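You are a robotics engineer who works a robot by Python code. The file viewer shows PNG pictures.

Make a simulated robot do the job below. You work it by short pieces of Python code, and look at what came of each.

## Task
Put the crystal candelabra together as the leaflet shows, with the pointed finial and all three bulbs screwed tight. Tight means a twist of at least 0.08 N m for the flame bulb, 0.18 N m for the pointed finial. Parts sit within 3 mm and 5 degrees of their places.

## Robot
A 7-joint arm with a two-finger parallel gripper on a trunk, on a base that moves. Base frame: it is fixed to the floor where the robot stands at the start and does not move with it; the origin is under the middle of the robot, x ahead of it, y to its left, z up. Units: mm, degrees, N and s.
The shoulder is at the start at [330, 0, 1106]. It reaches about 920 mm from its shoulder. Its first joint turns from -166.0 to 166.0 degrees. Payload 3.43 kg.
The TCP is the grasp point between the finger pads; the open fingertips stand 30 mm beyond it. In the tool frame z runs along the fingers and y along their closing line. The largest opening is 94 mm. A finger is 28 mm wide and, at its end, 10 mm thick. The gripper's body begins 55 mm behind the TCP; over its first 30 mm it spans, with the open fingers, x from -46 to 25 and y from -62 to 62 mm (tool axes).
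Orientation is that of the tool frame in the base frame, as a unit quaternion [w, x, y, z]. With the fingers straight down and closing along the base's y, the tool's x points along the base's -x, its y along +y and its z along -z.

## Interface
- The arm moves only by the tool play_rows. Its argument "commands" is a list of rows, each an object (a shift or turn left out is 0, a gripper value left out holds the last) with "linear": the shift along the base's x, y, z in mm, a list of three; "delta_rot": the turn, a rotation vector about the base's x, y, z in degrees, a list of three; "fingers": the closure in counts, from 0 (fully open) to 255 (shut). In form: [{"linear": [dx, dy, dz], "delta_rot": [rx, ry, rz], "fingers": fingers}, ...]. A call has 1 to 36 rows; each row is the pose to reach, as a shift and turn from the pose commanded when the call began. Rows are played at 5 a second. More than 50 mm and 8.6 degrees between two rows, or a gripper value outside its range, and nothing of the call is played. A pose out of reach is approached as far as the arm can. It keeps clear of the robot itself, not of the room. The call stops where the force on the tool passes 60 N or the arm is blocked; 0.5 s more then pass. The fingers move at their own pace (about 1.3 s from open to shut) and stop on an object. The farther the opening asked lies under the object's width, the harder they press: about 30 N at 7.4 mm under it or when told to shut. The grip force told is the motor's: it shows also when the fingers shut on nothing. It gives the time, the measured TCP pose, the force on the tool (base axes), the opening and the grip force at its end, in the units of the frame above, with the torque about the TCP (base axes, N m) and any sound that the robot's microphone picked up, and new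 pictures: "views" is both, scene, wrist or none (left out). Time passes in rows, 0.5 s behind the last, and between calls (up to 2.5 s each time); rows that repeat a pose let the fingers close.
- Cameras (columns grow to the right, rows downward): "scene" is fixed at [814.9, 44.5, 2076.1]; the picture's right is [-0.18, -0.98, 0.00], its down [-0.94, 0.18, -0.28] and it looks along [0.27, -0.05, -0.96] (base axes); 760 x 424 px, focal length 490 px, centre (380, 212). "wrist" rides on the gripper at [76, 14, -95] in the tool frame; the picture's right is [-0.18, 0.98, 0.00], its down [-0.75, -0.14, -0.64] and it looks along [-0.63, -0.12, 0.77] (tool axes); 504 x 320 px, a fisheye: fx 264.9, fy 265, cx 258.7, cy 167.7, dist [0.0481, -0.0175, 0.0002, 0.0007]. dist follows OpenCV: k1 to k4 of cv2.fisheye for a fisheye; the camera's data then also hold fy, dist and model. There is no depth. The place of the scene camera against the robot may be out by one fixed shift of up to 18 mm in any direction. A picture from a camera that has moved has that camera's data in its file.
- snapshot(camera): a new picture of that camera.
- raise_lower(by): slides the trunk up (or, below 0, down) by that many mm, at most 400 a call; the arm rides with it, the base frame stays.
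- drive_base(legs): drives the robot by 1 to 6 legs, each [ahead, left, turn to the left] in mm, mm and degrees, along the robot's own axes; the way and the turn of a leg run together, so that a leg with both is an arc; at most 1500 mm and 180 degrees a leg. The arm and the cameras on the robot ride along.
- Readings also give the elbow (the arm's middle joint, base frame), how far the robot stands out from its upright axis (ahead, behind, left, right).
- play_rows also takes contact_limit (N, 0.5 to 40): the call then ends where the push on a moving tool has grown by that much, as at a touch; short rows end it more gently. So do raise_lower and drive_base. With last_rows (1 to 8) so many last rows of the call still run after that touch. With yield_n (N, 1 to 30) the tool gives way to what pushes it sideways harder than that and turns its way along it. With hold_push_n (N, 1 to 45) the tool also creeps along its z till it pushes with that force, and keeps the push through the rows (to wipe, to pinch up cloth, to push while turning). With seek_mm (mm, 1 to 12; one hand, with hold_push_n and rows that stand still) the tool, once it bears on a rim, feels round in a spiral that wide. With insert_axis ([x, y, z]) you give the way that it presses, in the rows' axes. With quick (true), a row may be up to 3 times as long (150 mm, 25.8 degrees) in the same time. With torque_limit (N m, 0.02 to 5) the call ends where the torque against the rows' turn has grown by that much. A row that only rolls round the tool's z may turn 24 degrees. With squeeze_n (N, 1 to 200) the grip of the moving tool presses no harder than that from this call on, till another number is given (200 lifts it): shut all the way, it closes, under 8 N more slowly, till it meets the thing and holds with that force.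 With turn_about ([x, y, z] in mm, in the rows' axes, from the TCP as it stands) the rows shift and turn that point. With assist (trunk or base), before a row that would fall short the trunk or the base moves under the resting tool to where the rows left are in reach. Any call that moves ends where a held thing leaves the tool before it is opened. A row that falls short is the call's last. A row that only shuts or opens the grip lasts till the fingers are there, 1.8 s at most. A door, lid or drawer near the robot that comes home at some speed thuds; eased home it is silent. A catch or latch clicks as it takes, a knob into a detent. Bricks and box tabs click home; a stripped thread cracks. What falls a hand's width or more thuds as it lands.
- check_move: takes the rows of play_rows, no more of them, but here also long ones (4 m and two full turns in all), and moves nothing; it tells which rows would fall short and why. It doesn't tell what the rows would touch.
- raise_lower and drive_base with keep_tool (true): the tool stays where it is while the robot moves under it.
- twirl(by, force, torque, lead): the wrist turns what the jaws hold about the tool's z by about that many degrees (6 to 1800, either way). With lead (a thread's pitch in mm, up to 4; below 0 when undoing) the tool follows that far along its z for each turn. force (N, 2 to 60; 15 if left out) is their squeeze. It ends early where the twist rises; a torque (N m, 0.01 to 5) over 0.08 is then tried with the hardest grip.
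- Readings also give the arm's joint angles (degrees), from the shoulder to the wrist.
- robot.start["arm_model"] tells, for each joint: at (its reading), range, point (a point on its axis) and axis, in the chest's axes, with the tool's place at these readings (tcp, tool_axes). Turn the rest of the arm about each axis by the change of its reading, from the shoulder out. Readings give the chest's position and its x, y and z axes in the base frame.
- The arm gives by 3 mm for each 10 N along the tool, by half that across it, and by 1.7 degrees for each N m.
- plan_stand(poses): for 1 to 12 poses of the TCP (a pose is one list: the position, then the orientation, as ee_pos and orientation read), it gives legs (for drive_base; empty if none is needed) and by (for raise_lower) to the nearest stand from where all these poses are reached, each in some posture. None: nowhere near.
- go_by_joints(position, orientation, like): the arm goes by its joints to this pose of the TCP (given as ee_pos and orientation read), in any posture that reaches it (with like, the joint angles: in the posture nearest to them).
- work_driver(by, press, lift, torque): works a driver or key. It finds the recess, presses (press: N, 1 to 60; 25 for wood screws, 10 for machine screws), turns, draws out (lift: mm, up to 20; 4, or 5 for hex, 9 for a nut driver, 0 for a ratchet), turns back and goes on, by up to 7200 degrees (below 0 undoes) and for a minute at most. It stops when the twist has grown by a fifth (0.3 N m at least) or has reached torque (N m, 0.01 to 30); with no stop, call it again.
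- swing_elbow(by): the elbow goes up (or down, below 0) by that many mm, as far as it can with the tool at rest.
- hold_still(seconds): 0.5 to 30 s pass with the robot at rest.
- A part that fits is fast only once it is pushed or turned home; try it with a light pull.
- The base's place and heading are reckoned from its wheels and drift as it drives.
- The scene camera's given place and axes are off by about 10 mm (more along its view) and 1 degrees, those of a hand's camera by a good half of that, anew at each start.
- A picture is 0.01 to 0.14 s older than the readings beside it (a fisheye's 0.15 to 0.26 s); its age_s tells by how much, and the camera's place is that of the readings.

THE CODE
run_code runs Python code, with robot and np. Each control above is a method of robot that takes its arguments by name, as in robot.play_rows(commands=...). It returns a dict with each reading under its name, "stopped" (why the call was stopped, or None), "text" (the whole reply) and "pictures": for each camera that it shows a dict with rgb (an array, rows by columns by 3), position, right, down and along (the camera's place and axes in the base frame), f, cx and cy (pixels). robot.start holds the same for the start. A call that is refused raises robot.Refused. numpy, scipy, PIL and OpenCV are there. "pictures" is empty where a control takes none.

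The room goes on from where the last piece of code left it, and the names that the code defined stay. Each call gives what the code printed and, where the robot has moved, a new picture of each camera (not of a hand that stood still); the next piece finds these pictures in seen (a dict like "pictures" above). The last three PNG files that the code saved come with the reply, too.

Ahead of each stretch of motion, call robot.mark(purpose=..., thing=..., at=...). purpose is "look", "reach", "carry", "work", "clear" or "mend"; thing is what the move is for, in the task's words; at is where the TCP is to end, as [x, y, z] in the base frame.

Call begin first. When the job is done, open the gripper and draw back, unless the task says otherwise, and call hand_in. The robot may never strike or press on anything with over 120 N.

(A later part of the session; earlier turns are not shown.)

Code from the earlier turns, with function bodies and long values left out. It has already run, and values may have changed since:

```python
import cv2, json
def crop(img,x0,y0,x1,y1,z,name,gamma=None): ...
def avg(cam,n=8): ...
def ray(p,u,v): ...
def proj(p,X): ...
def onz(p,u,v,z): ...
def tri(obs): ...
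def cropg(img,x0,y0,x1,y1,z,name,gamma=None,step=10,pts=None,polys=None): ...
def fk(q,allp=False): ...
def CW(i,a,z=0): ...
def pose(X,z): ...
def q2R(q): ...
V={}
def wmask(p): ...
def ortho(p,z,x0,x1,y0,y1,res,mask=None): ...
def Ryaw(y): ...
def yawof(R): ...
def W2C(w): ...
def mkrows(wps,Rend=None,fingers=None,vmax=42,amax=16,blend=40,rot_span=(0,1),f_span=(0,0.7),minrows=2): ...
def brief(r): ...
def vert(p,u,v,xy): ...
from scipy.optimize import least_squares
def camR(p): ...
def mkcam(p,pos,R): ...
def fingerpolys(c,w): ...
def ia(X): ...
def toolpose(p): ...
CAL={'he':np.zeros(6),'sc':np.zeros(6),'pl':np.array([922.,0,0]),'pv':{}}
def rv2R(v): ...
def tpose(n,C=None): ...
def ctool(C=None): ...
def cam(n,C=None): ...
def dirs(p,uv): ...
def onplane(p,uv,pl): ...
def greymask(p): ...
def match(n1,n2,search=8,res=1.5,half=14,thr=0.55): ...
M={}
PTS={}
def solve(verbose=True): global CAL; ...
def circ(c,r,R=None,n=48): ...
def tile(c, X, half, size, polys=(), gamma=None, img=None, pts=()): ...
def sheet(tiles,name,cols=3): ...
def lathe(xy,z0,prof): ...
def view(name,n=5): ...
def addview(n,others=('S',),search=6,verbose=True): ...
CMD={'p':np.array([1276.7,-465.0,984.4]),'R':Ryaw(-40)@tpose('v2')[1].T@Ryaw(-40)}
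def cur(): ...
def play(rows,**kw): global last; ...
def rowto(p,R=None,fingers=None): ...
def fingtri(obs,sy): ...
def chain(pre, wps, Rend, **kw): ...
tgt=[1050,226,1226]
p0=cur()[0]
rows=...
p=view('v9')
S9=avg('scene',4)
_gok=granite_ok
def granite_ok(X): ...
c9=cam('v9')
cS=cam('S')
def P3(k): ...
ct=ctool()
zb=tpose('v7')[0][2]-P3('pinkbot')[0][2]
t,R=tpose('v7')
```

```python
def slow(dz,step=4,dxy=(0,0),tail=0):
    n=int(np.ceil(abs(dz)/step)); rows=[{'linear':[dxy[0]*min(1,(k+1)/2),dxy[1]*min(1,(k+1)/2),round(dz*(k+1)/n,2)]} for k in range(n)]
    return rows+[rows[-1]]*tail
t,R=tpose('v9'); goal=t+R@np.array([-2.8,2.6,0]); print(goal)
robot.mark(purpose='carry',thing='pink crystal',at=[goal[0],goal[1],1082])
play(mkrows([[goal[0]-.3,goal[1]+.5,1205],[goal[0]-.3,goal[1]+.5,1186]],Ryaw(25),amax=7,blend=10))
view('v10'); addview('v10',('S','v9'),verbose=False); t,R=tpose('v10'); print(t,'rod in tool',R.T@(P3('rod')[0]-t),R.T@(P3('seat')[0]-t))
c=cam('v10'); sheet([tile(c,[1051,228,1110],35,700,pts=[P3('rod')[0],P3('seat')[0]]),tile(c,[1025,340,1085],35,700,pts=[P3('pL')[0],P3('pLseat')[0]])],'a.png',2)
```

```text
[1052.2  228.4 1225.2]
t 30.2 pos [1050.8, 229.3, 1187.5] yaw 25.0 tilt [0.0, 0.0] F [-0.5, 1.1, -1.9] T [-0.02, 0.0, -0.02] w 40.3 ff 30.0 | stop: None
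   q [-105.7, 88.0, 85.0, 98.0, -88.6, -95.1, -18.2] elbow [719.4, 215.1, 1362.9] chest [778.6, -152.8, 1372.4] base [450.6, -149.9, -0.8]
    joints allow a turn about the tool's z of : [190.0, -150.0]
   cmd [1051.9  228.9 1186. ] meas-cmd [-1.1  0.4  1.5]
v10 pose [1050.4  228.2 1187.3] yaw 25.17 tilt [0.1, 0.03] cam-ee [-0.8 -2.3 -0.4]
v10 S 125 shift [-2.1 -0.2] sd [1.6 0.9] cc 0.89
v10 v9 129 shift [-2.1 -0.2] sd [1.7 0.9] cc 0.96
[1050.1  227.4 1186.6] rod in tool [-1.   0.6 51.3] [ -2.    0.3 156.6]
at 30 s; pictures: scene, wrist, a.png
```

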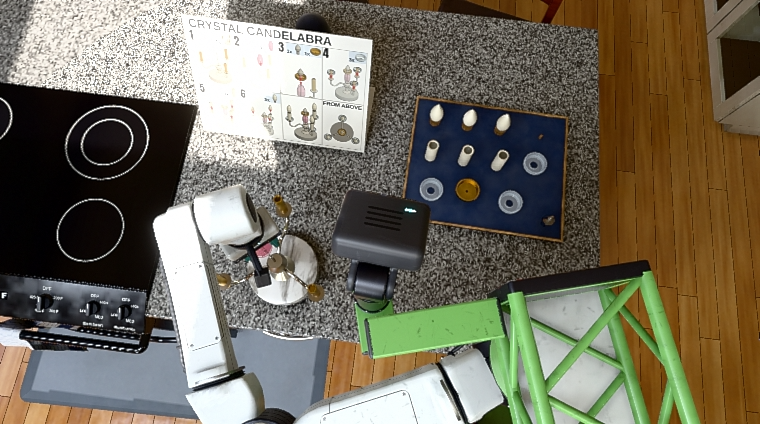

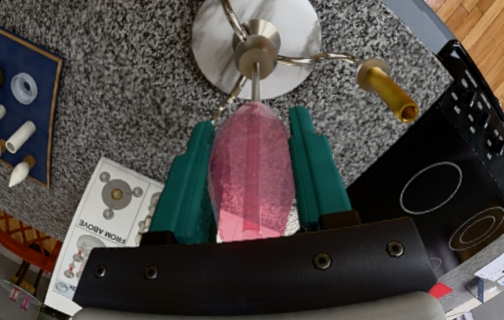

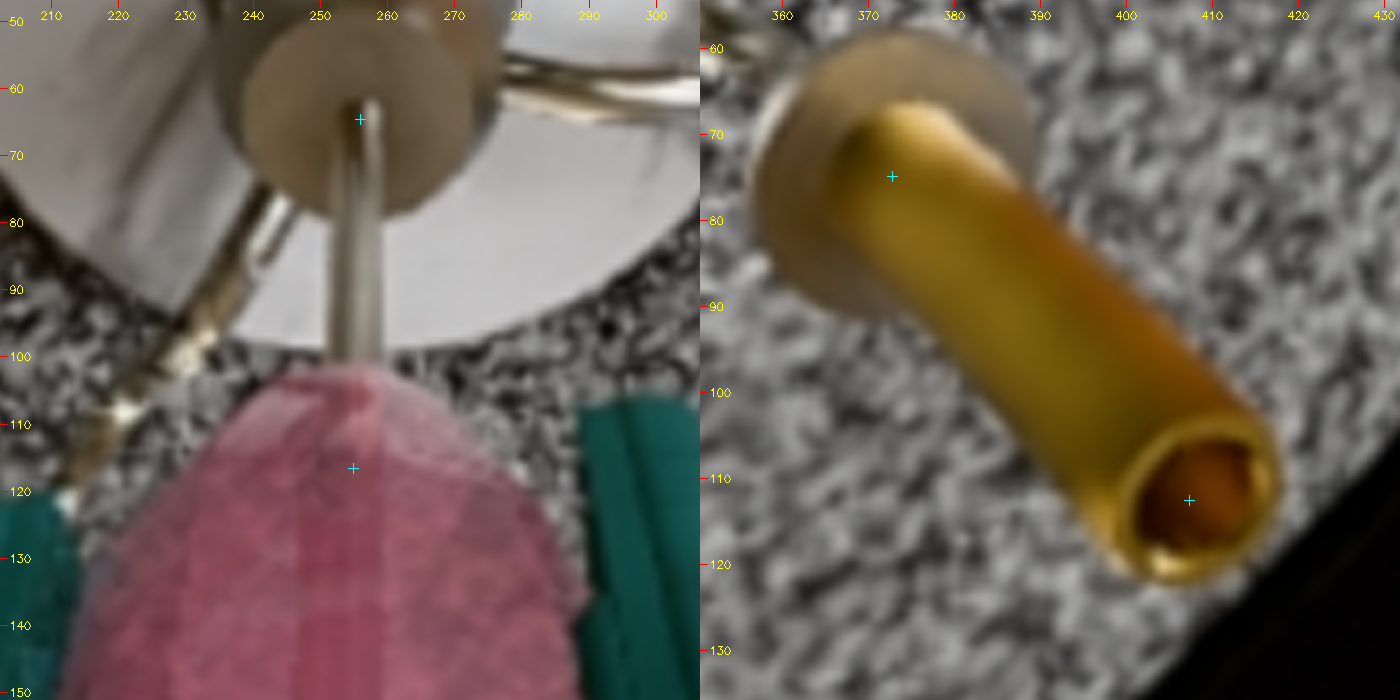

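```python
print(CAL['pv']['v10'].round(2).tolist())
d=R@np.array([-2.7,0.6,0]); print(d)
play(slow(-16,2,(round(d[0],2),round(d[1],2))),contact_limit=4)
view('v11'); addview('v11',('S','v9'),verbose=False); t,R=tpose('v11'); print(t,'rod in tool',R.T@(P3('rod')[0]-t),R.T@(P3('seat')[0]-t))
```

```text
[-0.3, -0.72, -0.74, 0.1, 0.03, -0.1]
[2.2 1.7 0. ]
t 31.2 pos [1049.5, 229.1, 1184.1] yaw 25.0 tilt [-0.14, 0.09] F [-0.1, -0.7, -1.7] T [-0.01, 0.01, -0.03] w 40.3 ff 30.2 | stop: stopped in row 2: the force on the tool changed by as much as was asked; the commanded pose now lies on the row's line, as far along as the tool got
   q [-105.7, 87.9, 85.0, 97.8, -88.5, -95.2, -18.0] elbow [720.3, 214.8, 1365.0] chest [778.6, -152.7, 1372.4] base [450.7, -149.9, -0.8]
    joints allow a turn about the tool's z of : [190.0, -150.0]
    stopped in row 2 : the force on the tool changed by as much as was asked; the commanded pose now lies on the row's line, as far along as the tool got
   (command re-synced)
v11 pose [1049.6  228.7 1184.6] yaw 25.07 tilt [-0.01, 0.06] cam-ee [ 0.3 -0.9  1. ]
v11 S 130 shift [ 0.9 -0. ] sd [0.2 0.2] cc 0.88
v11 v9 133 shift [ 0.9 -0.1] sd [0.6 0.8] cc 0.95
[1049.9  228.4 1184.8] rod in tool [-0.7 -0.3 49.7] [ -1.8  -0.6 155.3]
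at 31 s; pictures: scene, wrist
```

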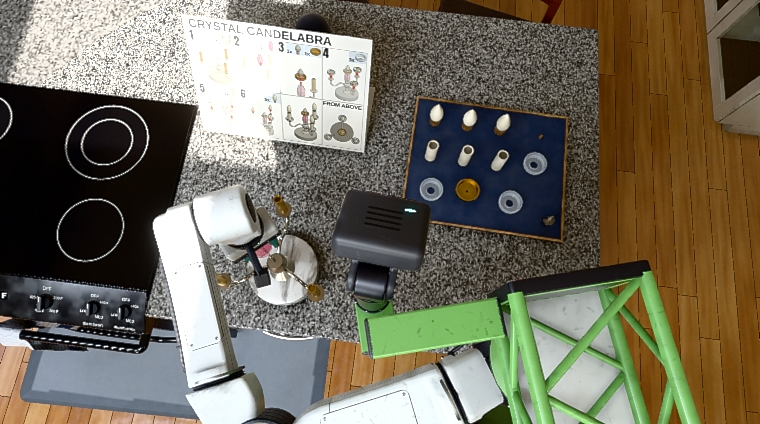

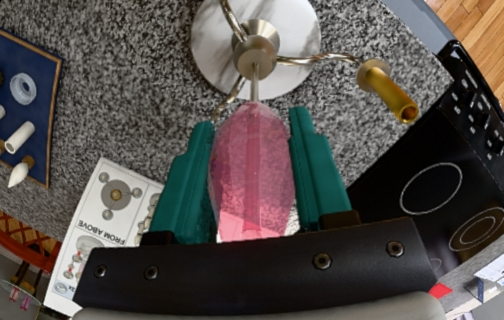

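```python
def locate(n,others=('S',),search=5):
    # pose of one view only, calibration held fixed
    for o in others: M[n,o]=match(n,o,search=search)
    refs=[(M[n,o],onplane(cam(o),M[n,o][:,2:4],CAL['pl'])) for o in others if len(M[n,o])]
    def res(x):
        CAL['pv'][n]=x; c=cam(n); out=[x/[.6,.6,.6,.08,.08,.08]]
        for m,X in refs:
            e=(onplane(c,m[:,:2],CAL['pl'])-X)[:,:2]; en=np.linalg.norm(e,axis=1,keepdims=True)/0.6+1e-9
            out.append((e/0.4*np.sqrt(np.log1p(en**2))/en).ravel())
        return np.concatenate(out)
    s=least_squares(res,np.zeros(6)); CAL['pv'][n]=s.x.copy(); t,R=tpose(n); print(n,'located',t,'tilt',np.round(np.degrees(R[:2,2]),2).tolist(),'corr',s.x.round(2).tolist()); return t,R
CMD['p']=t.copy(); CMD['R']=Ryaw(25)
play([{'linear':[1.4,0.4,1.0]},{'linear':[2.8,0.8,1.0]}])
view('v12'); t,R=locate('v12',('S','v9')); print('rod in tool',R.T@(P3('rod')[0]-t),R.T@(P3('seat')[0]-t))
a=np.hstack([V[n]['rgb'][85:140,228:282] for n in ('v9','v10','v11','v12')]).astype(float); a=np.clip((a-40)*1.7,0,255).astype(np.uint8); crop(a,0,0,216,55,7,'a.png')
```

```text
t 31.9 pos [1054.5, 228.0, 1188.0] yaw 25.0 tilt [-0.14, 0.09] F [-0.1, 0.4, 0.7] T [0.0, 0.04, 0.01] w 40.3 ff 30.1 | stop: None
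   q [-104.8, 88.1, 84.8, 96.9, -88.6, -95.4, -18.1] elbow [726.3, 215.9, 1361.2] chest [778.7, -152.8, 1372.4] base [450.7, -149.9, -0.8]
    joints allow a turn about the tool's z of : [190.0, -150.0]
   cmd [1052.7  229.2 1185.8] meas-cmd [ 1.8 -1.2  2.2]
v12 pose [1054.8  229.  1188.4] yaw 25.11 tilt [-0.1, 0.03] cam-ee [0.7 1.9 0.9]
v12 S 79 shift [-4.5  1. ] sd [0.4 0.7] cc 0.95
v12 v9 82 shift [-4.4  1. ] sd [0.4 0.7] cc 0.96
v12 located [1052.3  229.5 1187.5] tilt [-0.36, 0.06] corr [-2.57, 0.54, -0.95, 0.02, 0.25, -0.01]
rod in tool [ 1.5 -0.4 52.4] [ -0.3  -0.9 158. ]
at 32 s; pictures: scene, wrist, a.png
```

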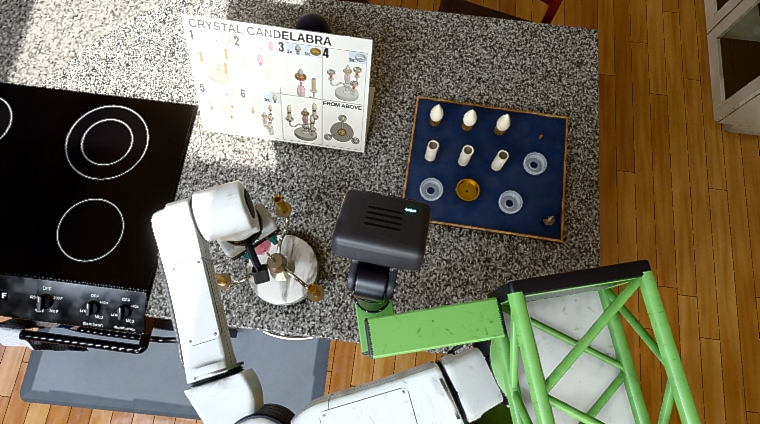

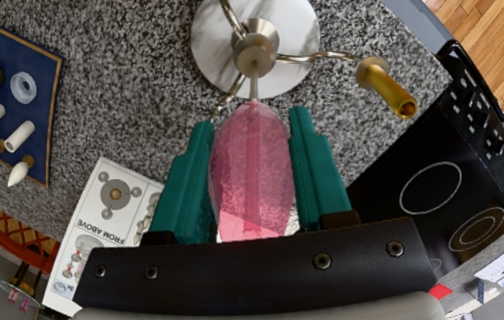

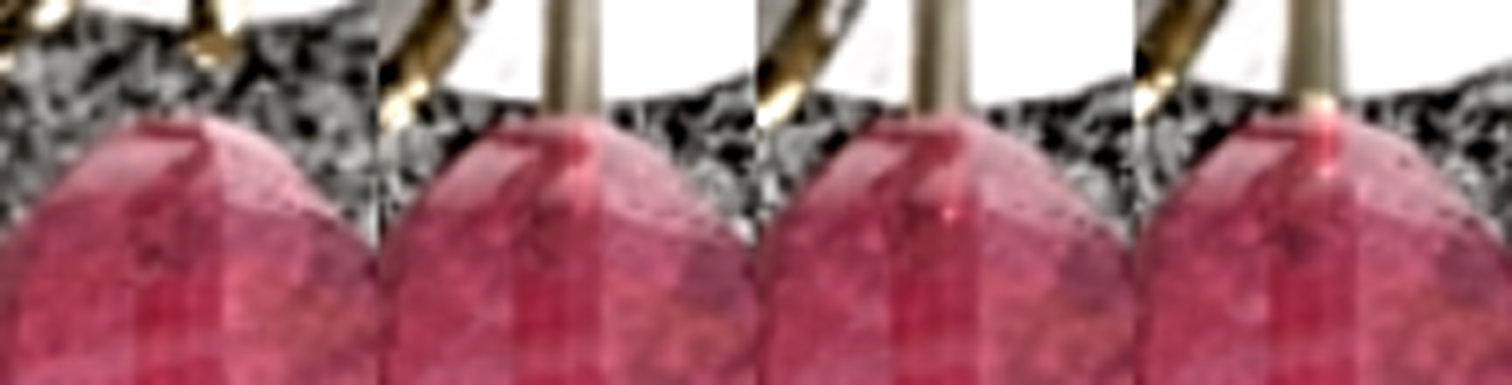

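```python
play(slow(-18,2),contact_limit=6)
view('v13'); t,R=locate('v13',('S','v9')); print('rod in tool',R.T@(P3('rod')[0]-t),R.T@(P3('seat')[0]-t))
a=np.hstack([V[n]['rgb'][50:250,205:300] for n in ('v12','v13')]); crop(a,0,0,190,200,5,'a.png')
```

```text
t 32.9 pos [1054.4, 228.3, 1188.0] yaw 25.0 tilt [0.0, 0.0] F [-0.3, 0.1, -1.3] T [-0.01, 0.03, -0.01] w 40.3 ff 30.0 | stop: stopped in row 3: the force on the tool changed by as much as was asked; the commanded pose now lies on the row's line, as far along as the tool got
   q [-104.9, 88.0, 84.7, 96.9, -88.6, -95.5, -18.0] elbow [726.4, 214.6, 1362.3] chest [778.3, -152.5, 1372.0] base [450.6, -149.9, -0.8]
    joints allow a turn about the tool's z of : [190.0, -150.0]
    stopped in row 3 : the force on the tool changed by as much as was asked; the commanded pose now lies on the row's line, as far along as the tool got
   (command re-synced)
v13 pose [1054.7  229.2 1188.5] yaw 25.11 tilt [0.0, -0.0] cam-ee [0.7 1.9 0.9]
v13 S 123 shift [-0.1  1.3] sd [1.  0.7] cc 0.90
v13 v9 130 shift [-0.1  1.4] sd [1.  0.7] cc 0.96
v13 located [1055.3  229.5 1187.6] tilt [0.04, 0.11] corr [0.6, 0.29, -0.9, 0.12, -0.03, -0.04]
rod in tool [ 4.6  1.  52.4] [  3.6   0.7 158.1]
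at 33 s; pictures: scene, wrist, a.png
```

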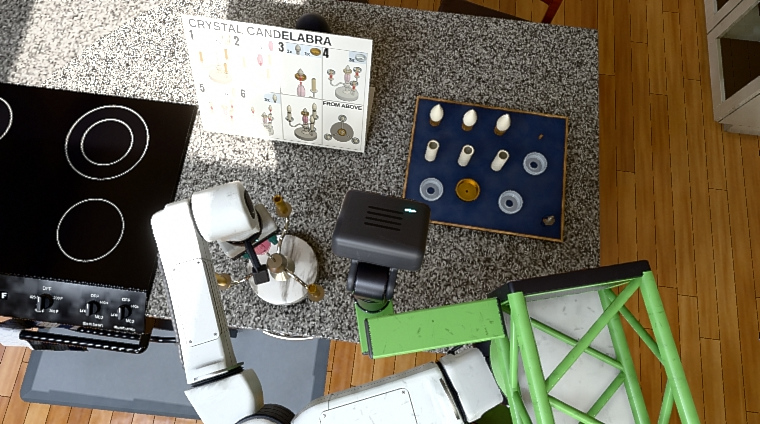

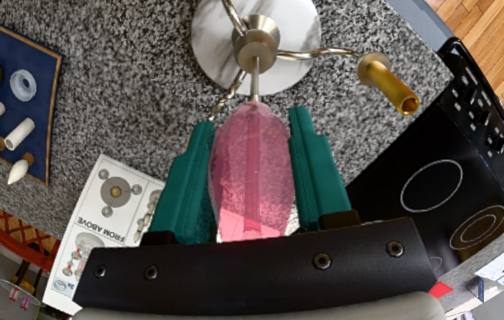

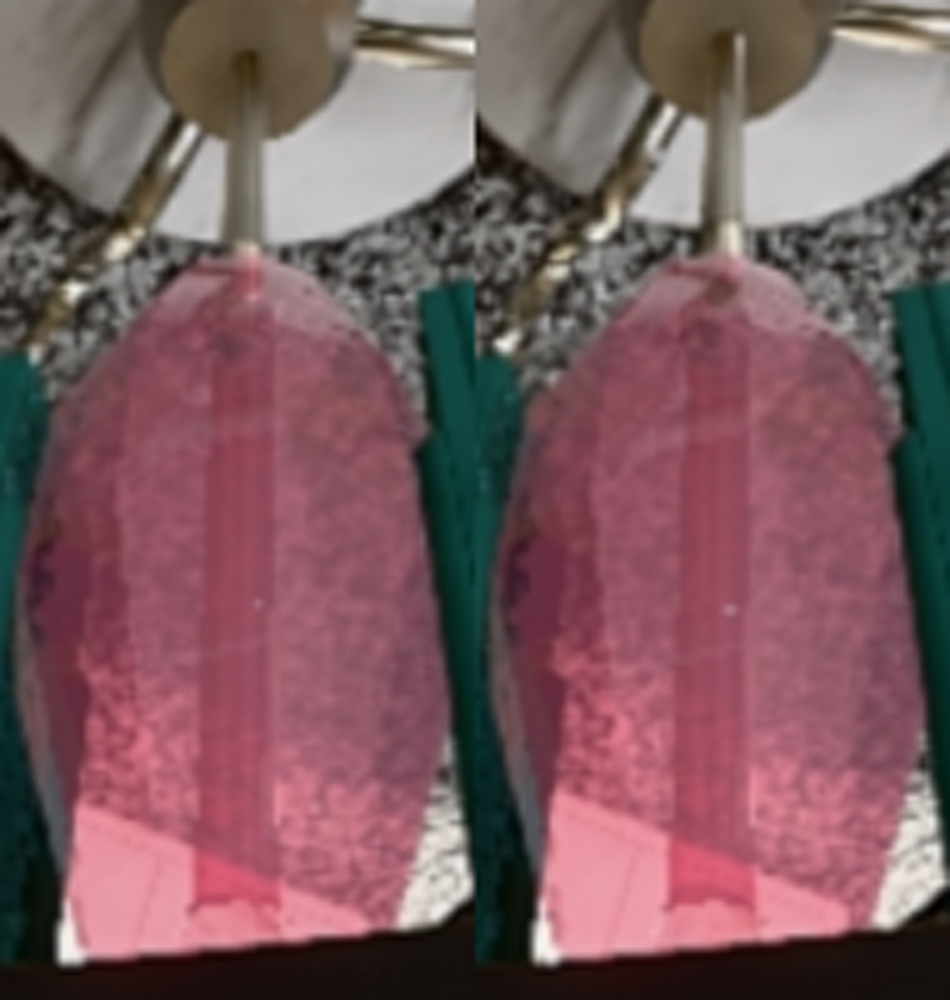

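```python
cS=cam('S'); c9=cam('v9'); ct=ctool()
PTS['pL']+= [('v10',408,112.4)]
print(P3('pL'))
for z in (1112,1115,1118,1121):
    Ps=np.array([onz(cS,u,v,z) for u,v in ((311.8,287.7),(211,275.3),(276.8,198.3))]); C=Ps.mean(0); print(z,C,np.linalg.norm(Ps-C,axis=1),'rod z by v9',vert(c9,257.5,91.5,C),'seat',vert(c9,258.3,53,C),'S',vert(cS,264.4,250.6,C)[2].round(1),vert(cS,274.2,260.2,C)[2].round(1))
print('tip in tool if touching',onz(ct,253.9,107.7,46),'world',onz(cam('v13'),253.9,107.7,1141.3), onz(c9,257.5,91.5,1141.3))
view('v14'); t,R=locate('v14',('S','v9'))
cropg(V['v14']['rgb'],228,40,282,135,10,'a.png',step=5)
sheet([tile(cam('v0'),[1049,227,1120],45,700,pts=[[1048.5,226.7,1141],[1050.4,227.9,1135]])],'b.png',1)
```

```text
(array([1024.4,  340.3, 1115.9]), [0.04, 0.4, 0.36])
1112 [1051.2  228.5 1112. ] [116.2 115.9 115.8] rod z by v9 [1051.3  228.1 1135.8] seat [1051.2  228.7 1031.2] S 1133.3 1033.7
1115 [1050.5  227.9 1115. ] [115.9 115.6 115.5] rod z by v9 [1050.5  227.8 1137.7] seat [1050.3  228.5 1034.2] S 1136.2 1036.9
1118 [1049.8  227.4 1118. ] [115.5 115.2 115.1] rod z by v9 [1049.7  227.6 1139.6] seat [1049.5  228.3 1037.2] S 1139.2 1040.2
1121 [1049.   226.9 1121. ] [115.2 114.8 114.7] rod z by v9 [1048.9  227.4 1141.5] seat [1048.7  228.1 1040.2] S 1142.1 1043.4
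tip in tool if touching [ 7.9  1.7 46. ] world [1047.6  227.8 1141.3] [1049.   227.4 1141.3]
v14 pose [1054.7  229.2 1188.5] yaw 25.11 tilt [0.0, -0.0] cam-ee [0.7 1.9 0.9]
v14 S 123 shift [-0.1  1.3] sd [1.  0.7] cc 0.90
v14 v9 130 shift [-0.1  1.4] sd [1.  0.7] cc 0.96
v14 located [1055.3  229.5 1187.6] tilt [0.04, 0.11] corr [0.59, 0.29, -0.9, 0.12, -0.03, -0.04]
at 33 s; pictures: a.png, b.png
```

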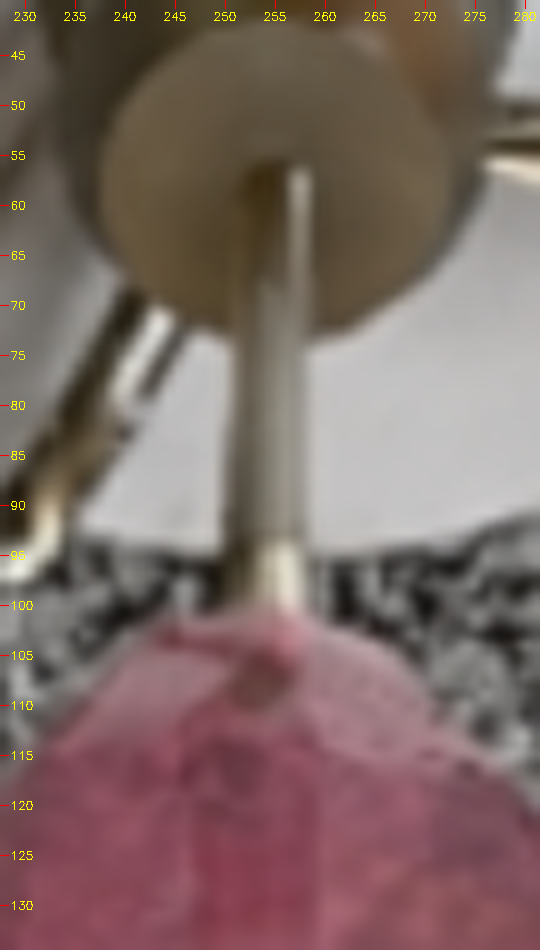

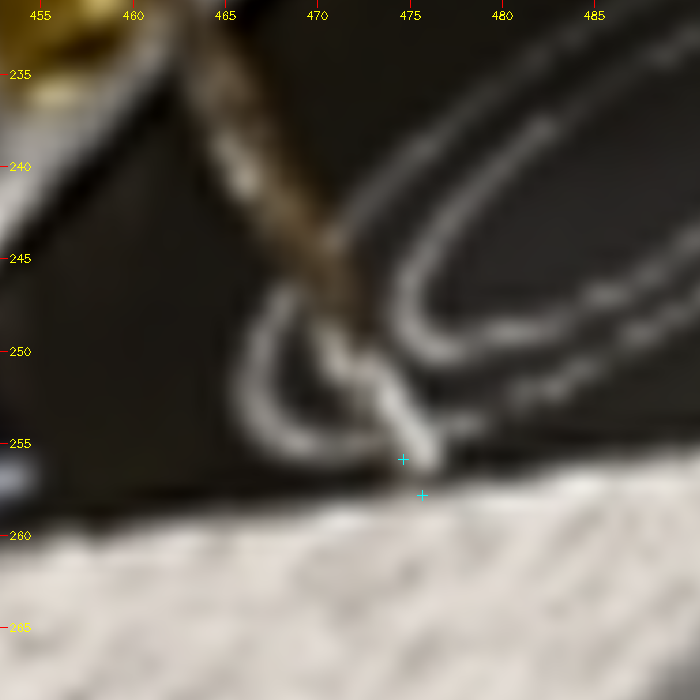

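```python
CMD['p']=t.copy(); CMD['R']=Ryaw(25)
robot.mark(purpose='mend',thing='pink crystal',at=[1050.3,228.3,1188])
play([{'linear':[-2.5,-0.6,0.8]},{'linear':[-5,-1.2,0.5]}])
view('v15'); t,R=locate('v15',('S','v9'))
ROD=np.array([1049.2,227.6,1140]); print('rod in tool',R.T@(ROD-t))
cropg(V['v15']['rgb'],228,40,282,135,10,'a.png',step=5,pts=[(253.2,117.5)])
```

```text
t 33.7 pos [1049.1, 228.3, 1188.5] yaw 25.0 tilt [-0.02, 0.11] F [-0.1, -0.1, -2.2] T [-0.02, 0.0, 0.02] w 40.3 ff 30.2 | stop: None
   q [-105.7, 87.9, 84.6, 97.8, -88.5, -95.6, -18.0] elbow [720.3, 215.5, 1359.6] chest [778.3, -152.6, 1372.1] base [450.7, -149.9, -0.8]
    joints allow a turn about the tool's z of : [190.0, -150.0]
   cmd [1050.3  228.3 1188.1] meas-cmd [-1.2 -0.   0.4]
v15 pose [1049.7  229.4 1187.4] yaw 25.15 tilt [0.04, 0.15] cam-ee [ 1.2  2.1 -2.3]
v15 S 128 shift [ 1.3 -1.2] sd [0.3 0.5] cc 0.89
v15 v9 134 shift [ 1.4 -1.1] sd [0.6 0.8] cc 0.96
v15 located [1051.   228.8 1187.7] tilt [0.04, 0.12] corr [1.28, -0.55, 0.37, -0.03, -0.0, -0.09]
rod in tool [ 2.2 -0.4 47.7]
at 34 s; pictures: scene, wrist, a.png
```

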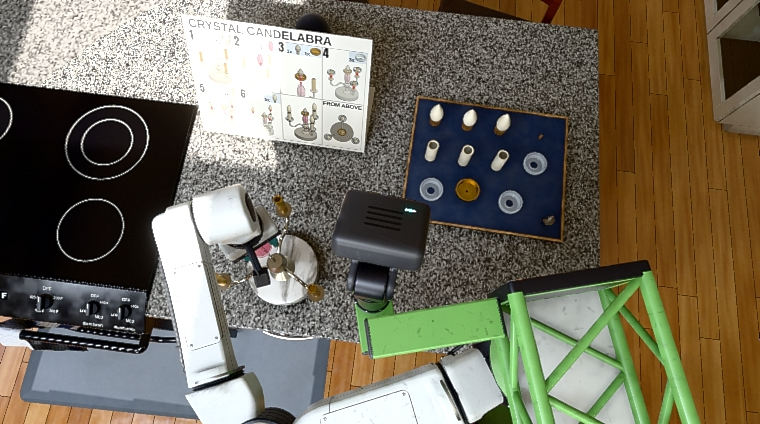

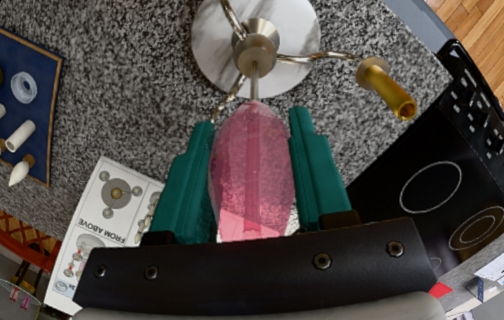

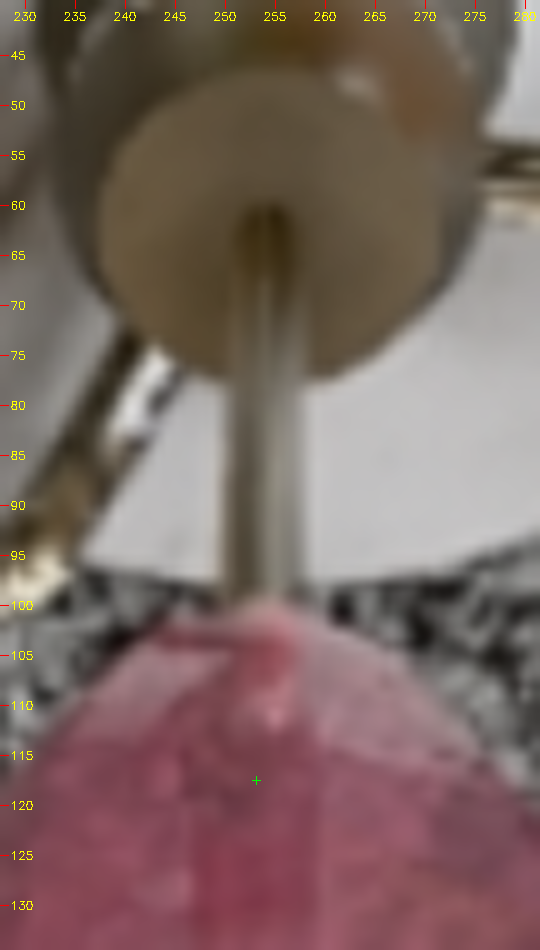

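```python
robot.mark(purpose='carry',thing='pink crystal',at=[1050,228,1088])
play(slow(-20,2,(-0.4,-0.2)),contact_limit=6)
view('v16'); t,R=locate('v16',('S','v9')); print('rod in tool',R.T@(ROD-t))
a=np.hstack([V[n]['rgb'][50:250,205:300] for n in ('v15','v16')]); crop(a,0,0,190,200,5,'a.png')
```

```text
t 36.2 pos [1049.9, 229.0, 1169.2] yaw 25.0 tilt [-0.11, -0.02] F [-1.2, -1.4, -1.1] T [0.02, 0.03, 0.0] w 40.3 ff 30.0 | stop: None
   q [-105.8, 86.1, 85.9, 97.9, -86.7, -94.6, -17.9] elbow [721.5, 214.8, 1348.6] chest [778.3, -152.6, 1372.1] base [450.6, -149.9, -0.8]
    joints allow a turn about the tool's z of : [190.0, -150.0]
   cmd [1049.9  228.1 1168.1] meas-cmd [-0.   0.9  1.1]
v16 pose [1049.8  229.1 1168.5] yaw 25.09 tilt [0.01, 0.1] cam-ee [-0.2  0.1 -1.5]
v16 S 128 shift [ 0.4 -0.7] sd [0.4 0.5] cc 0.88
v16 v9 132 shift [ 0.4 -0.6] sd [0.9 0.8] cc 0.95
v16 located [1049.7  228.9 1169.2] tilt [0.03, 0.09] corr [-0.12, -0.21, 0.73, -0.01, -0.02, -0.04]
rod in tool [ 1.  -1.  29.2]
at 36 s; pictures: scene, wrist, a.png
```

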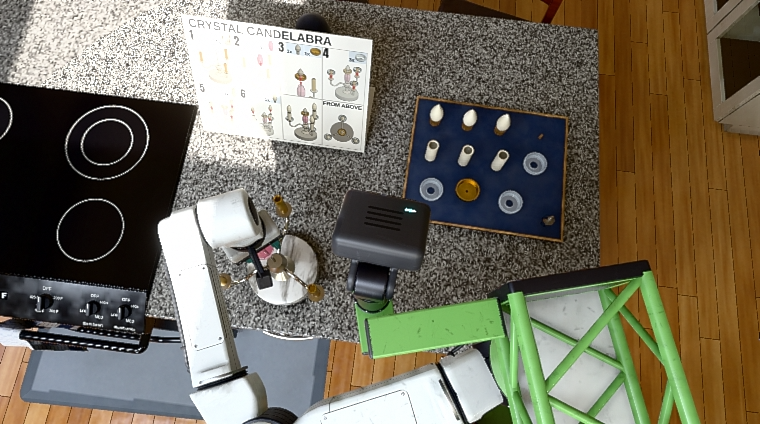

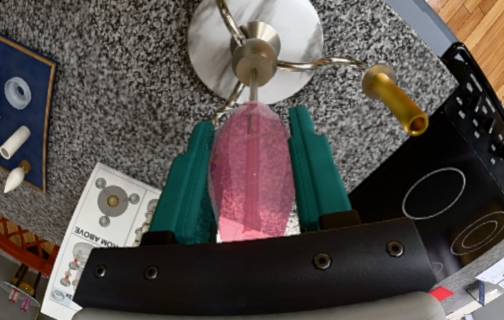

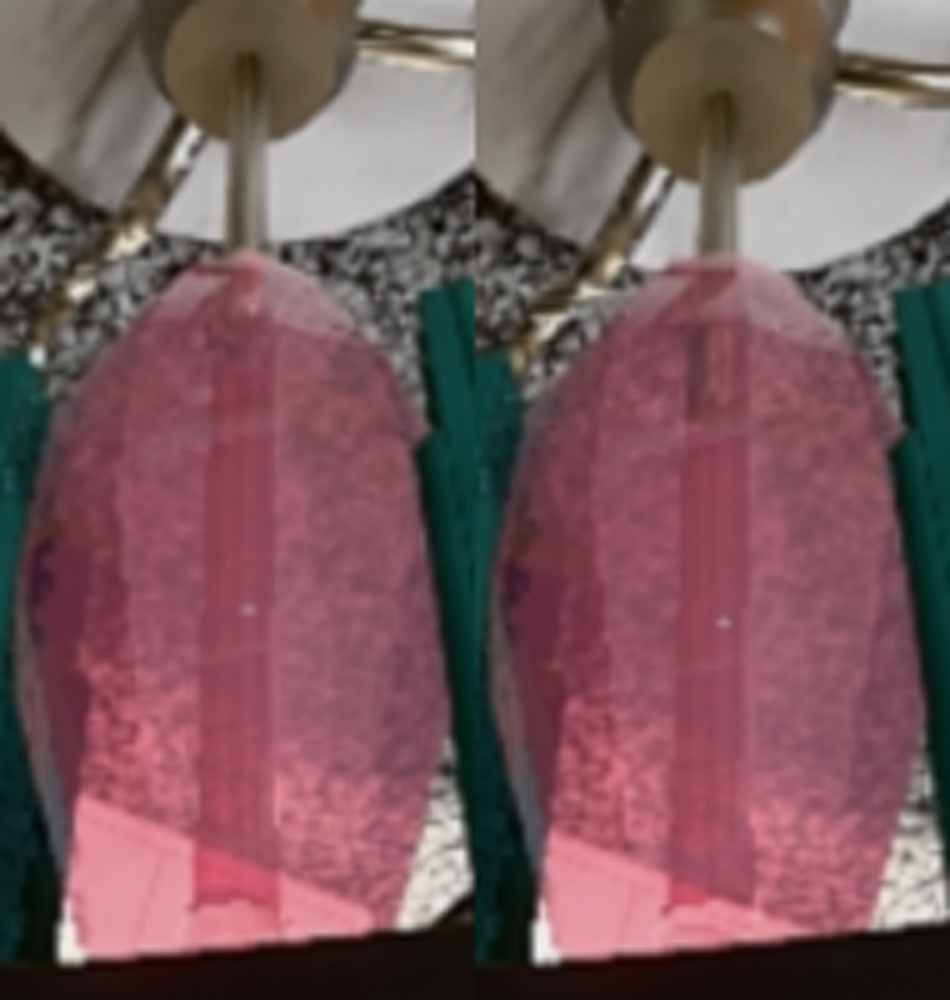

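```python
rows=slow(-76,4.5,(-0.3,-0.7))+[{'linear':[-0.3,-0.7,z]} for z in (-79,-81,-83,-85,-87)]
play(rows,contact_limit=6)
view('v17'); t,R=locate('v17',('S','v9')); print('rod in tool',R.T@(ROD-t))
cropg(V['v17']['rgb'],0,0,504,320,3,'a.png',step=20,gamma=0.8)
```

```text
t 41.1 pos [1049.1, 227.8, 1087.5] yaw 25.0 tilt [0.09, 0.14] F [-1.8, -1.3, -1.5] T [0.08, -0.07, -0.01] w 40.3 ff 29.7 | stop: stopped in row 22: the force on the tool changed by as much as was asked; the commanded pose now lies on the row's line, as far along as the tool got
   q [-106.4, 79.5, 91.9, 96.9, -79.2, -89.2, -16.9] elbow [716.7, 207.0, 1303.3] chest [778.2, -152.6, 1371.8] base [450.7, -149.9, -0.8]
    joints allow a turn about the tool's z of : [190.0, -160.0]
    stopped in row 22 : the force on the tool changed by as much as was asked; the commanded pose now lies on the row's line, as far along as the tool got
   (command re-synced)
v17 pose [1048.3  228.4 1086.9] yaw 25.20 tilt [0.07, 0.1] cam-ee [-1.6  1.2 -1.2]
v17 S 115 shift [-0.2 -0.1] sd [0.9 0.3] cc 0.89
v17 v9 111 shift [-0.1 -0.1] sd [0.9 0.5] cc 0.95
v17 located [1048.8  228.  1086.4] tilt [0.15, 0.2] corr [0.47, -0.43, -0.48, 0.1, -0.08, -0.12]
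rod in tool [ -0.4  -0.4 -53.6]
at 41 s; pictures: scene, wrist, a.png
```

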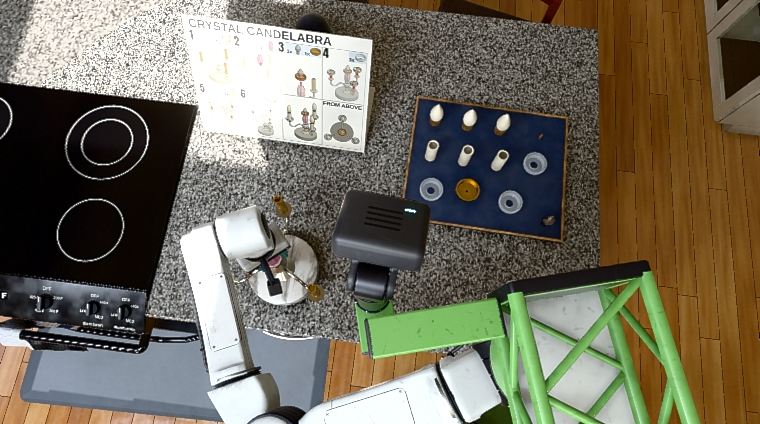

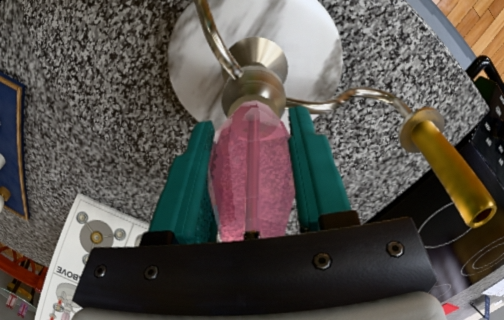

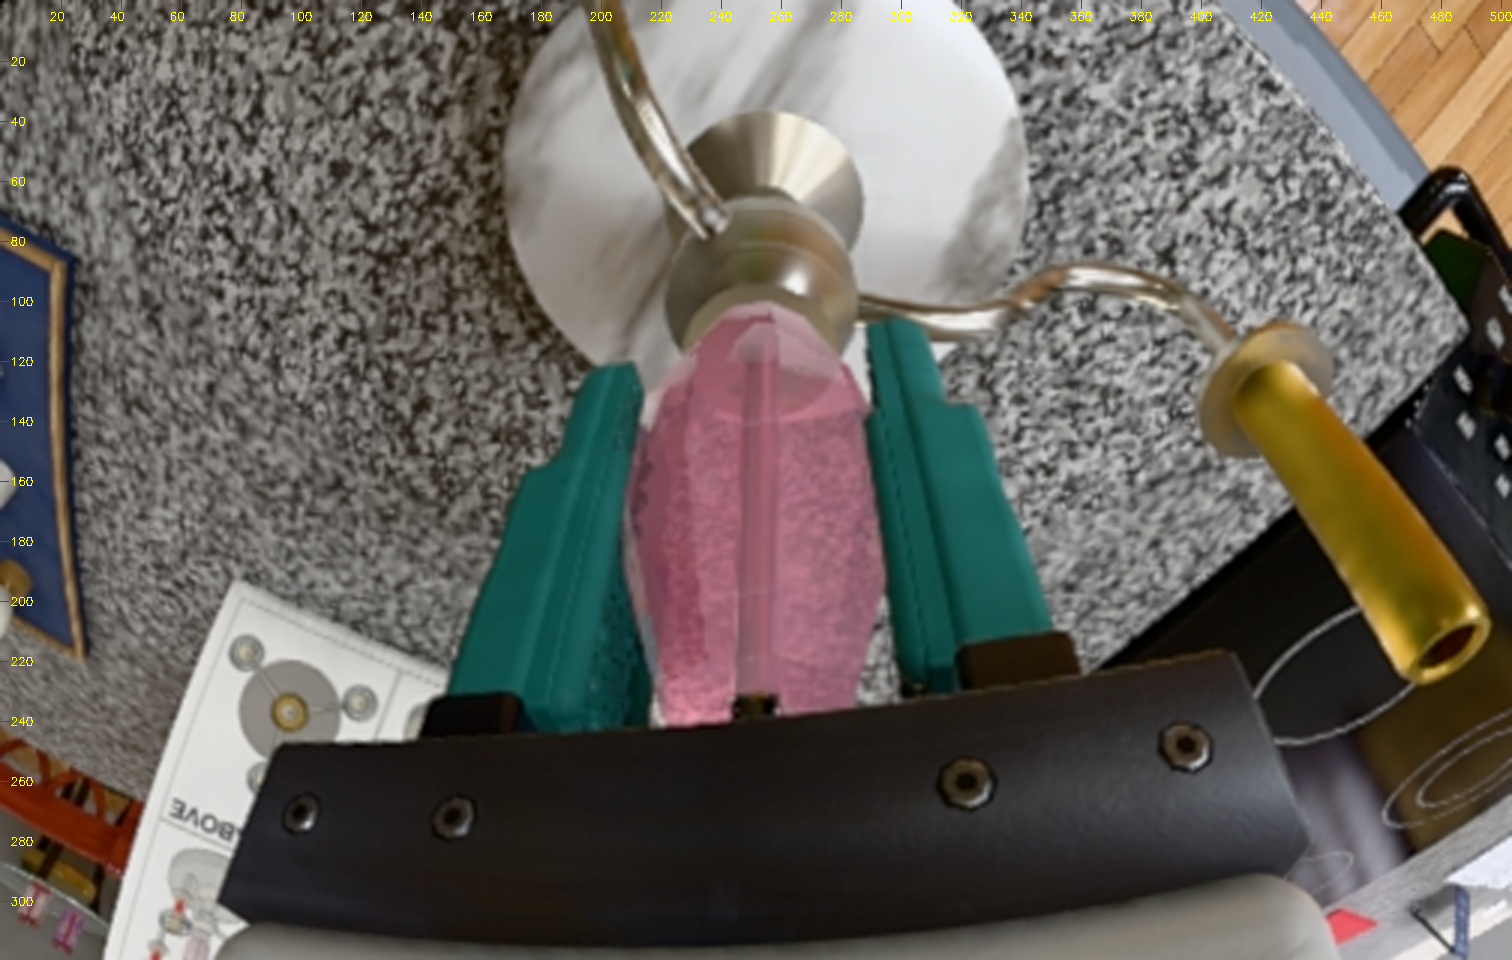

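```python
cs={n:cam(n) for n in ('v0','v1','v2','v3','v5b','v6','v9','v10','v17','S')}
print('gold hole',tri([(cs['S'],466.5,190.8),(cs['v1'],316.7,74),(cs['v9'],8.5,64.5)]))
print('g1 hole',tri([(cs['S'],430.3,190.3),(cs['v1'],367.3,77.3),(cs['v9'],40,76)]))
G=np.array([1167,-243,923.])
pl=lathe(G[:2],923,[(3.5,2),(29,18)])
sheet([tile(cs[n],G+[0,0,8],42,500,pl,gamma=.7) for n in ('v1','v9','S')]+[tile(cs[n],[1205,-424,930],42,500,[],gamma=.8) for n in ('v1','v3','v6')],'a.png')
```

```text
gold hole (array([1167.8, -245.2,  922.5]), [0.77, 0.52, 0.51])
g1 hole (array([1184.9, -156.6,  923.1]), [0.17, 0.25, 0.18])
at 41 s; pictures: a.png
```

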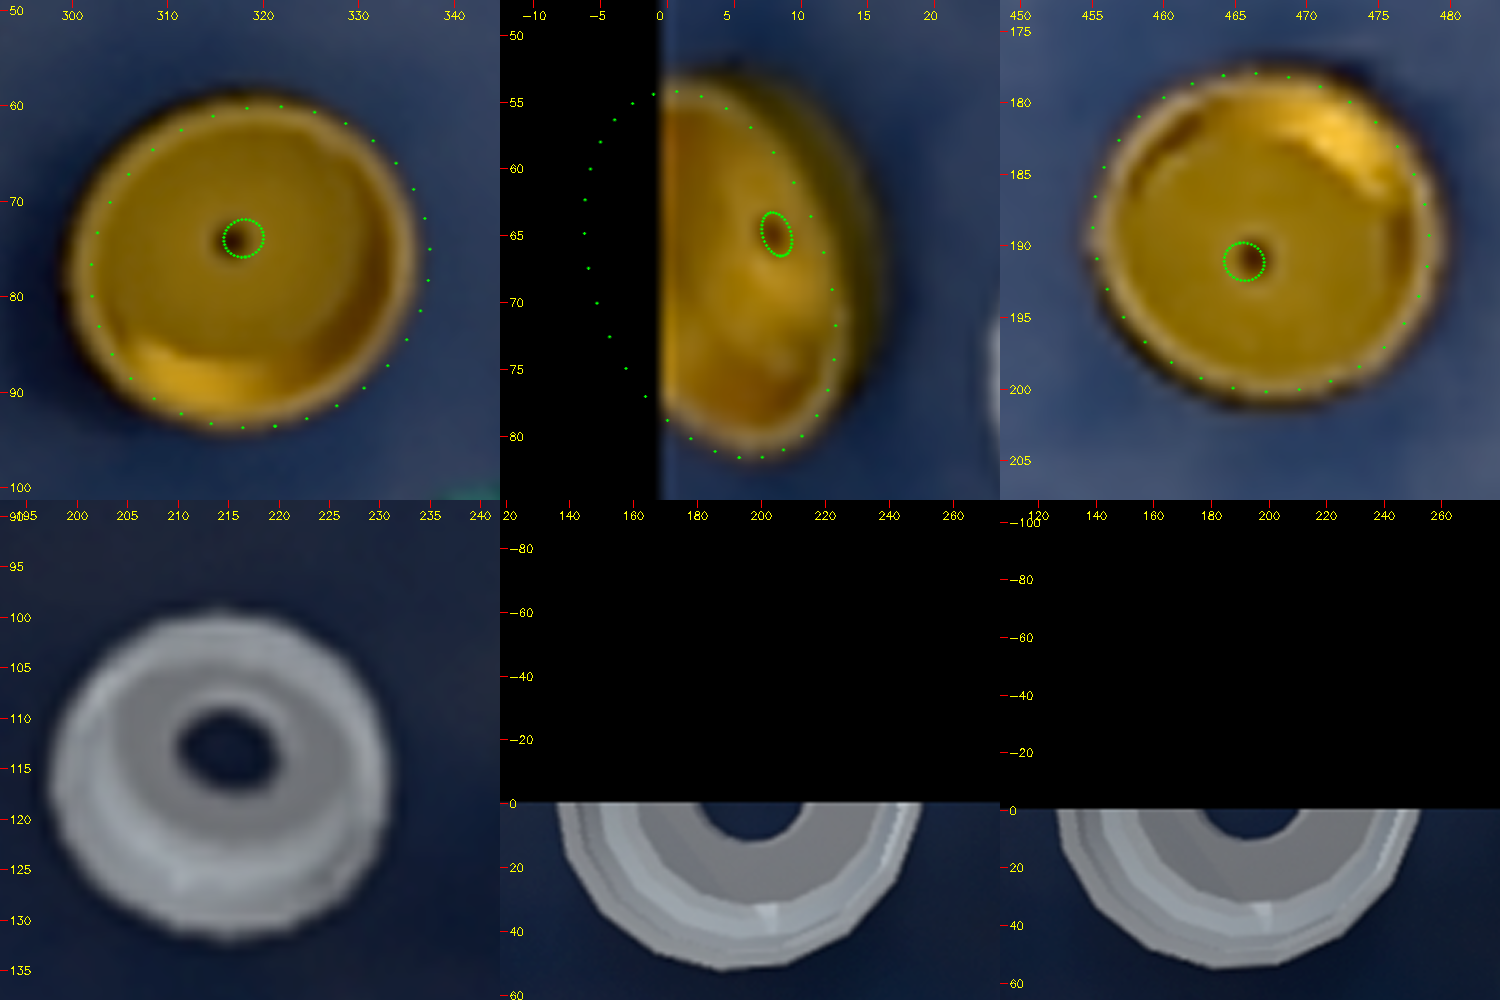

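```python
CMD['p']=np.array([1049.4,227.6,1086.6]); CMD['R']=Ryaw(25)
robot.mark(purpose='clear',thing='pink crystal',at=[1049,228,1190])
play([{'fingers':W2C(76)}])
g=[1167.8,-245.2,975]
robot.mark(purpose='reach',thing='gold dish',at=g)
rows=mkrows([[1049.4,227.6,1235],[g[0],g[1],1130],g],Ryaw(-17),blend=[(60,110),(130,90)],rot_span=(0.18,0.85),vmax=46,amax=12); print(len(rows))
play(rows)
view('v18'); t,R=locate('v18',('S','v1'))
c=cam('v18'); pl=lathe(g[:2],922.5,[(3.5,0),(30,17)])
sheet([tile(c,[g[0],g[1],932],50,700,pl,gamma=.7),tile(c,[g[0],g[1],932],50,700,[],gamma=.7)],'a.png',2)
```

```text
t 42.3 pos [1048.5, 229.9, 1086.6] yaw 25.0 tilt [0.09, 0.14] F [-0.5, -0.2, 0.0] T [0.06, -0.01, 0.01] w 76.0 ff 0.0 | stop: None
   q [-106.3, 79.4, 91.9, 96.7, -79.1, -89.2, -16.7] elbow [719.7, 208.0, 1301.5] chest [778.3, -152.5, 1371.9] base [450.7, -149.9, -0.8]
    mean force : [-0.73, -1.21, -0.1]
    joints allow a turn about the tool's z of : [190.0, -160.0]
   cmd [1049.4  227.6 1086.6] meas-cmd [-0.9  2.3  0. ]
20
t 46.8 pos [1168.3, -243.1, 974.6] yaw -17.2 tilt [0.02, 0.11] F [-0.3, -0.4, 0.1] T [0.02, 0.02, -0.01] w 76.0 ff 0.1 | stop: None
   q [-46.4, 65.7, 100.1, 104.3, -63.8, -87.0, -44.6] elbow [1039.0, 58.5, 1212.7] chest [778.4, -152.8, 1372.3] base [450.7, -149.9, -0.8]
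    joints allow a turn about the tool's z of : [220.0, -150.0]
   cmd [1167.8 -245.2  975. ] meas-cmd [ 0.5  2.1 -0.4]
v18 pose [1168.7 -243.7  974.2] yaw -17.14 tilt [0.05, 0.11] cam-ee [ 0.9 -1.2 -0.7]
v18 S 6 shift [-1.7  0.6] sd [1.1 0.4] cc 0.92
v18 v1 2 shift [-1.8  0.3] sd [0.  0.1] cc 0.90
v18 located [1168.4 -243.1  973.7] tilt [0.04, 0.08] corr [-0.34, 0.64, -0.54, -0.03, 0.01, 0.15]
at 47 s; pictures: scene, wrist, a.png
```

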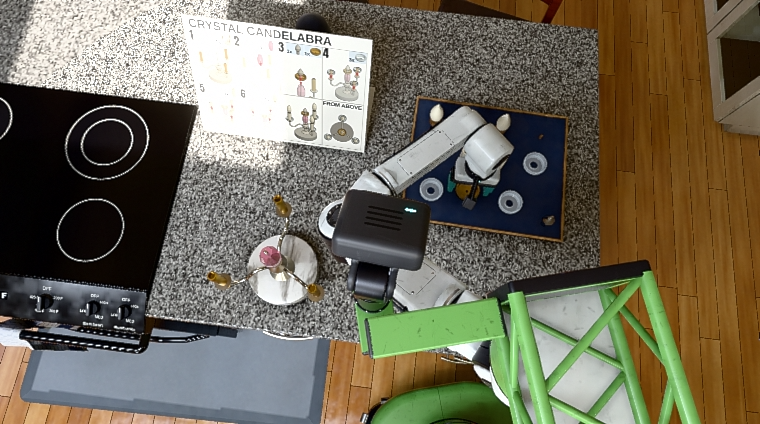

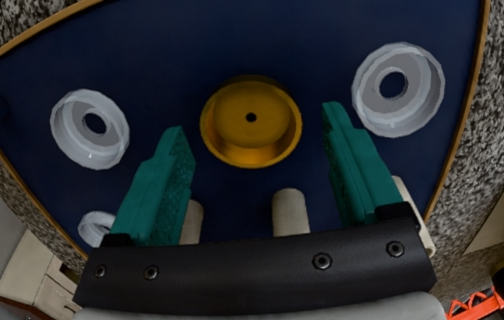

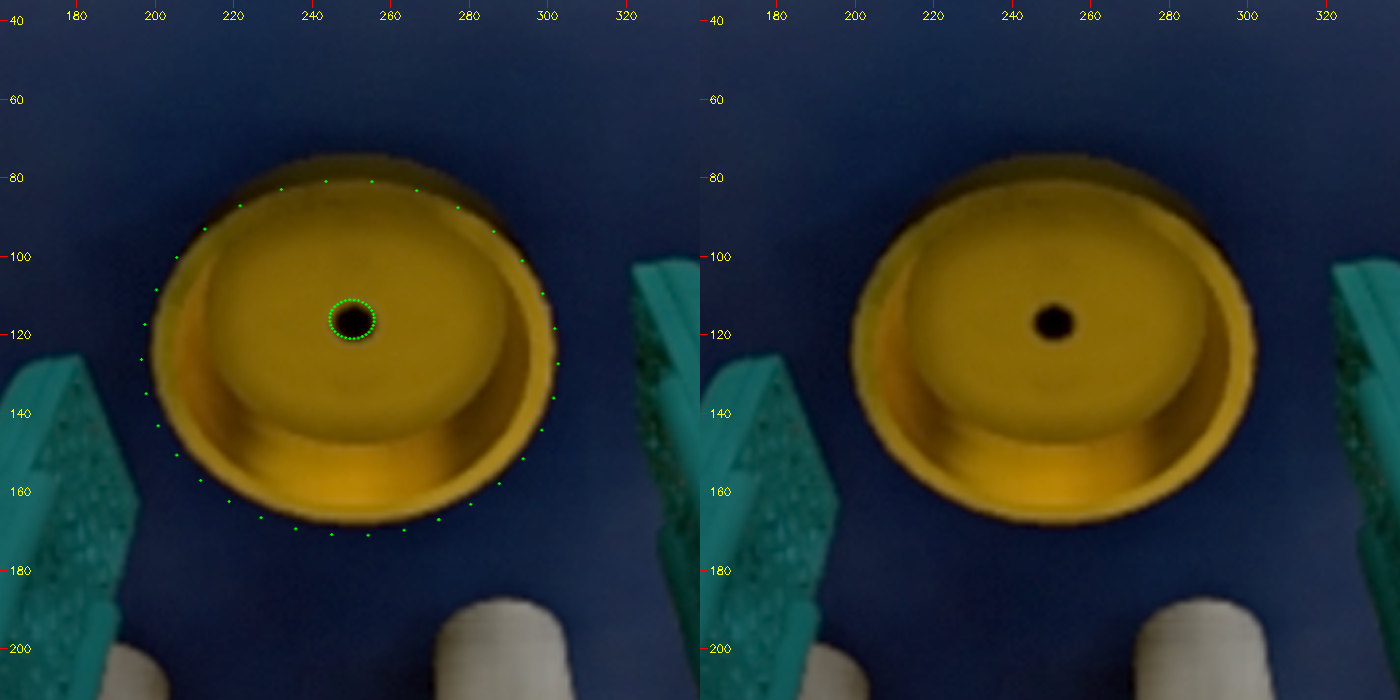

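```python
from scipy.optimize import minimize
from scipy.ndimage import map_coordinates
def rimfit(c,X,r,chan,sign=-1,ang=(0,360),w=4,n=72,R=None):
    # sub-pixel edge points near a projected circle; chan: weights on rgb; sign -1: brighter inside
    img=c['rgb'].astype(float)@np.array(chan,float); P=circ(X,r,R,n)[:-1]; P2=circ(X,r+.5,R,n)[:-1]
    uv=proj(c,P); tg=np.roll(uv,-1,0)-np.roll(uv,1,0); nr=np.stack([tg[:,1],-tg[:,0]],1); nr/=np.linalg.norm(nr,axis=1)[:,None]
    nr*=np.sign(((proj(c,P2)-uv)*nr).sum(1))[:,None]; s=np.arange(-w,w+.01,.25); out=[]; g0=[]
    for k in range(n):
        a=k*360/n
        if not ((a-ang[0])%360<=(ang[1]-ang[0])): continue
        L=uv[k]+s[:,None]*nr[k]
        if L.min()<1 or L[:,0].max()>img.shape[1]-2 or L[:,1].max()>img.shape[0]-2: continue
        f=map_coordinates(img,[L[:,1],L[:,0]],order=3,prefilter=True) if False else cv2.remap(img.astype(np.float32),L[None,:,0].astype(np.float32),L[None,:,1].astype(np.float32),cv2.INTER_CUBIC)[0]
        g=sign*np.gradient(f); j=g.argmax()
        if 0<j<len(s)-1:
            lo,hi=max(0,j-3),min(len(s),j+4); ww=np.maximum(g[lo:hi],0); out.append((L[lo:hi]*ww[:,None]).sum(0)/ww.sum()); g0.append(g[j])
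    out=np.array(out);g0=np.array(g0); return out[g0>0.35*np.median(g0)]
def circfit(obs,X,r,fixz=False,fixr=False):
    def res(x):
        o=[]
        for c,uv in obs:
            d=dirs(c,uv); P=np.array(c['position'])+d*((x[2]-c['position'][2])/d[:,2])[:,None]
            o.append((np.linalg.norm(P[:,:2]-x[:2],axis=1)-x[3])*c['f']/np.linalg.norm(x[:3]-c['position']))
        return np.concatenate(o+[[(x[2]-X[2])*(100 if fixz else .01),(x[3]-r)*(100 if fixr else .01)]])
    s=least_squares(res,np.r_[X,r],loss='soft_l1',f_scale=.3); return s.x.round(2),round(float(np.median(np.abs(s.fun))),2)
c=cam('v18'); X=np.array([1167.8,-245.2,938.5])
obs=[(cc,rimfit(cc,X,29.3,[1,0,-1],w=w)) for cc,w in ((c,3),(cam('v1'),2),(cam('S'),1.5))]
print(circfit(obs,X,29.3))
print('hole',tri([(cs['S'],466.5,190.8),(cs['v1'],316.7,74),(cs['v9'],8.5,64.5),(c,250.6,117)]))
print('bottom near edge z for r',[(r_,vert(c,250.5,74,X[:2]-r_*np.array([np.cos(-.45),np.sin(-.45)]))[2].round(1)) for r_ in (24,26,28,29.3)])
print('sleeve bottom',tri([(c,289,187.5),(cs['v1'],314,110)]))
robot.mark(purpose='reach',thing='gold dish',at=[1168,-245,954])
last=robot.swing_elbow(by=130); brief(last)
cropg(V['v18']['rgb'],0,0,504,320,3,'a.png',step=20,gamma=0.7)
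```

```text
(array([1168.2, -245. ,  936.4,   29.5]), 0.26)
hole (array([1167.9, -245.2,  922.6]), [0.75, 0.46, 0.66, 0.45])
bottom near edge z for r [(24, np.float64(913.0)), (26, np.float64(918.4)), (28, np.float64(923.9)), (29.3, np.float64(927.4))]
sleeve bottom (array([1243.6, -252.3,  911.3]), [2.18, 2.18])
t 48.1 pos [1168.4, -242.9, 974.8] yaw -17.1 tilt [0.11, -0.02] F [0.2, -0.2, -0.3] T [0.01, -0.02, -0.01] w 76.0 ff 0.0 | stop: None
   q [-36.2, 88.7, 120.4, 103.2, -80.8, -60.9, -53.7] elbow [1099.5, 34.1, 1340.9] chest [778.4, -152.6, 1372.4] base [450.6, -149.9, -0.7]
at 48 s; pictures: scene, wrist, a.png
```

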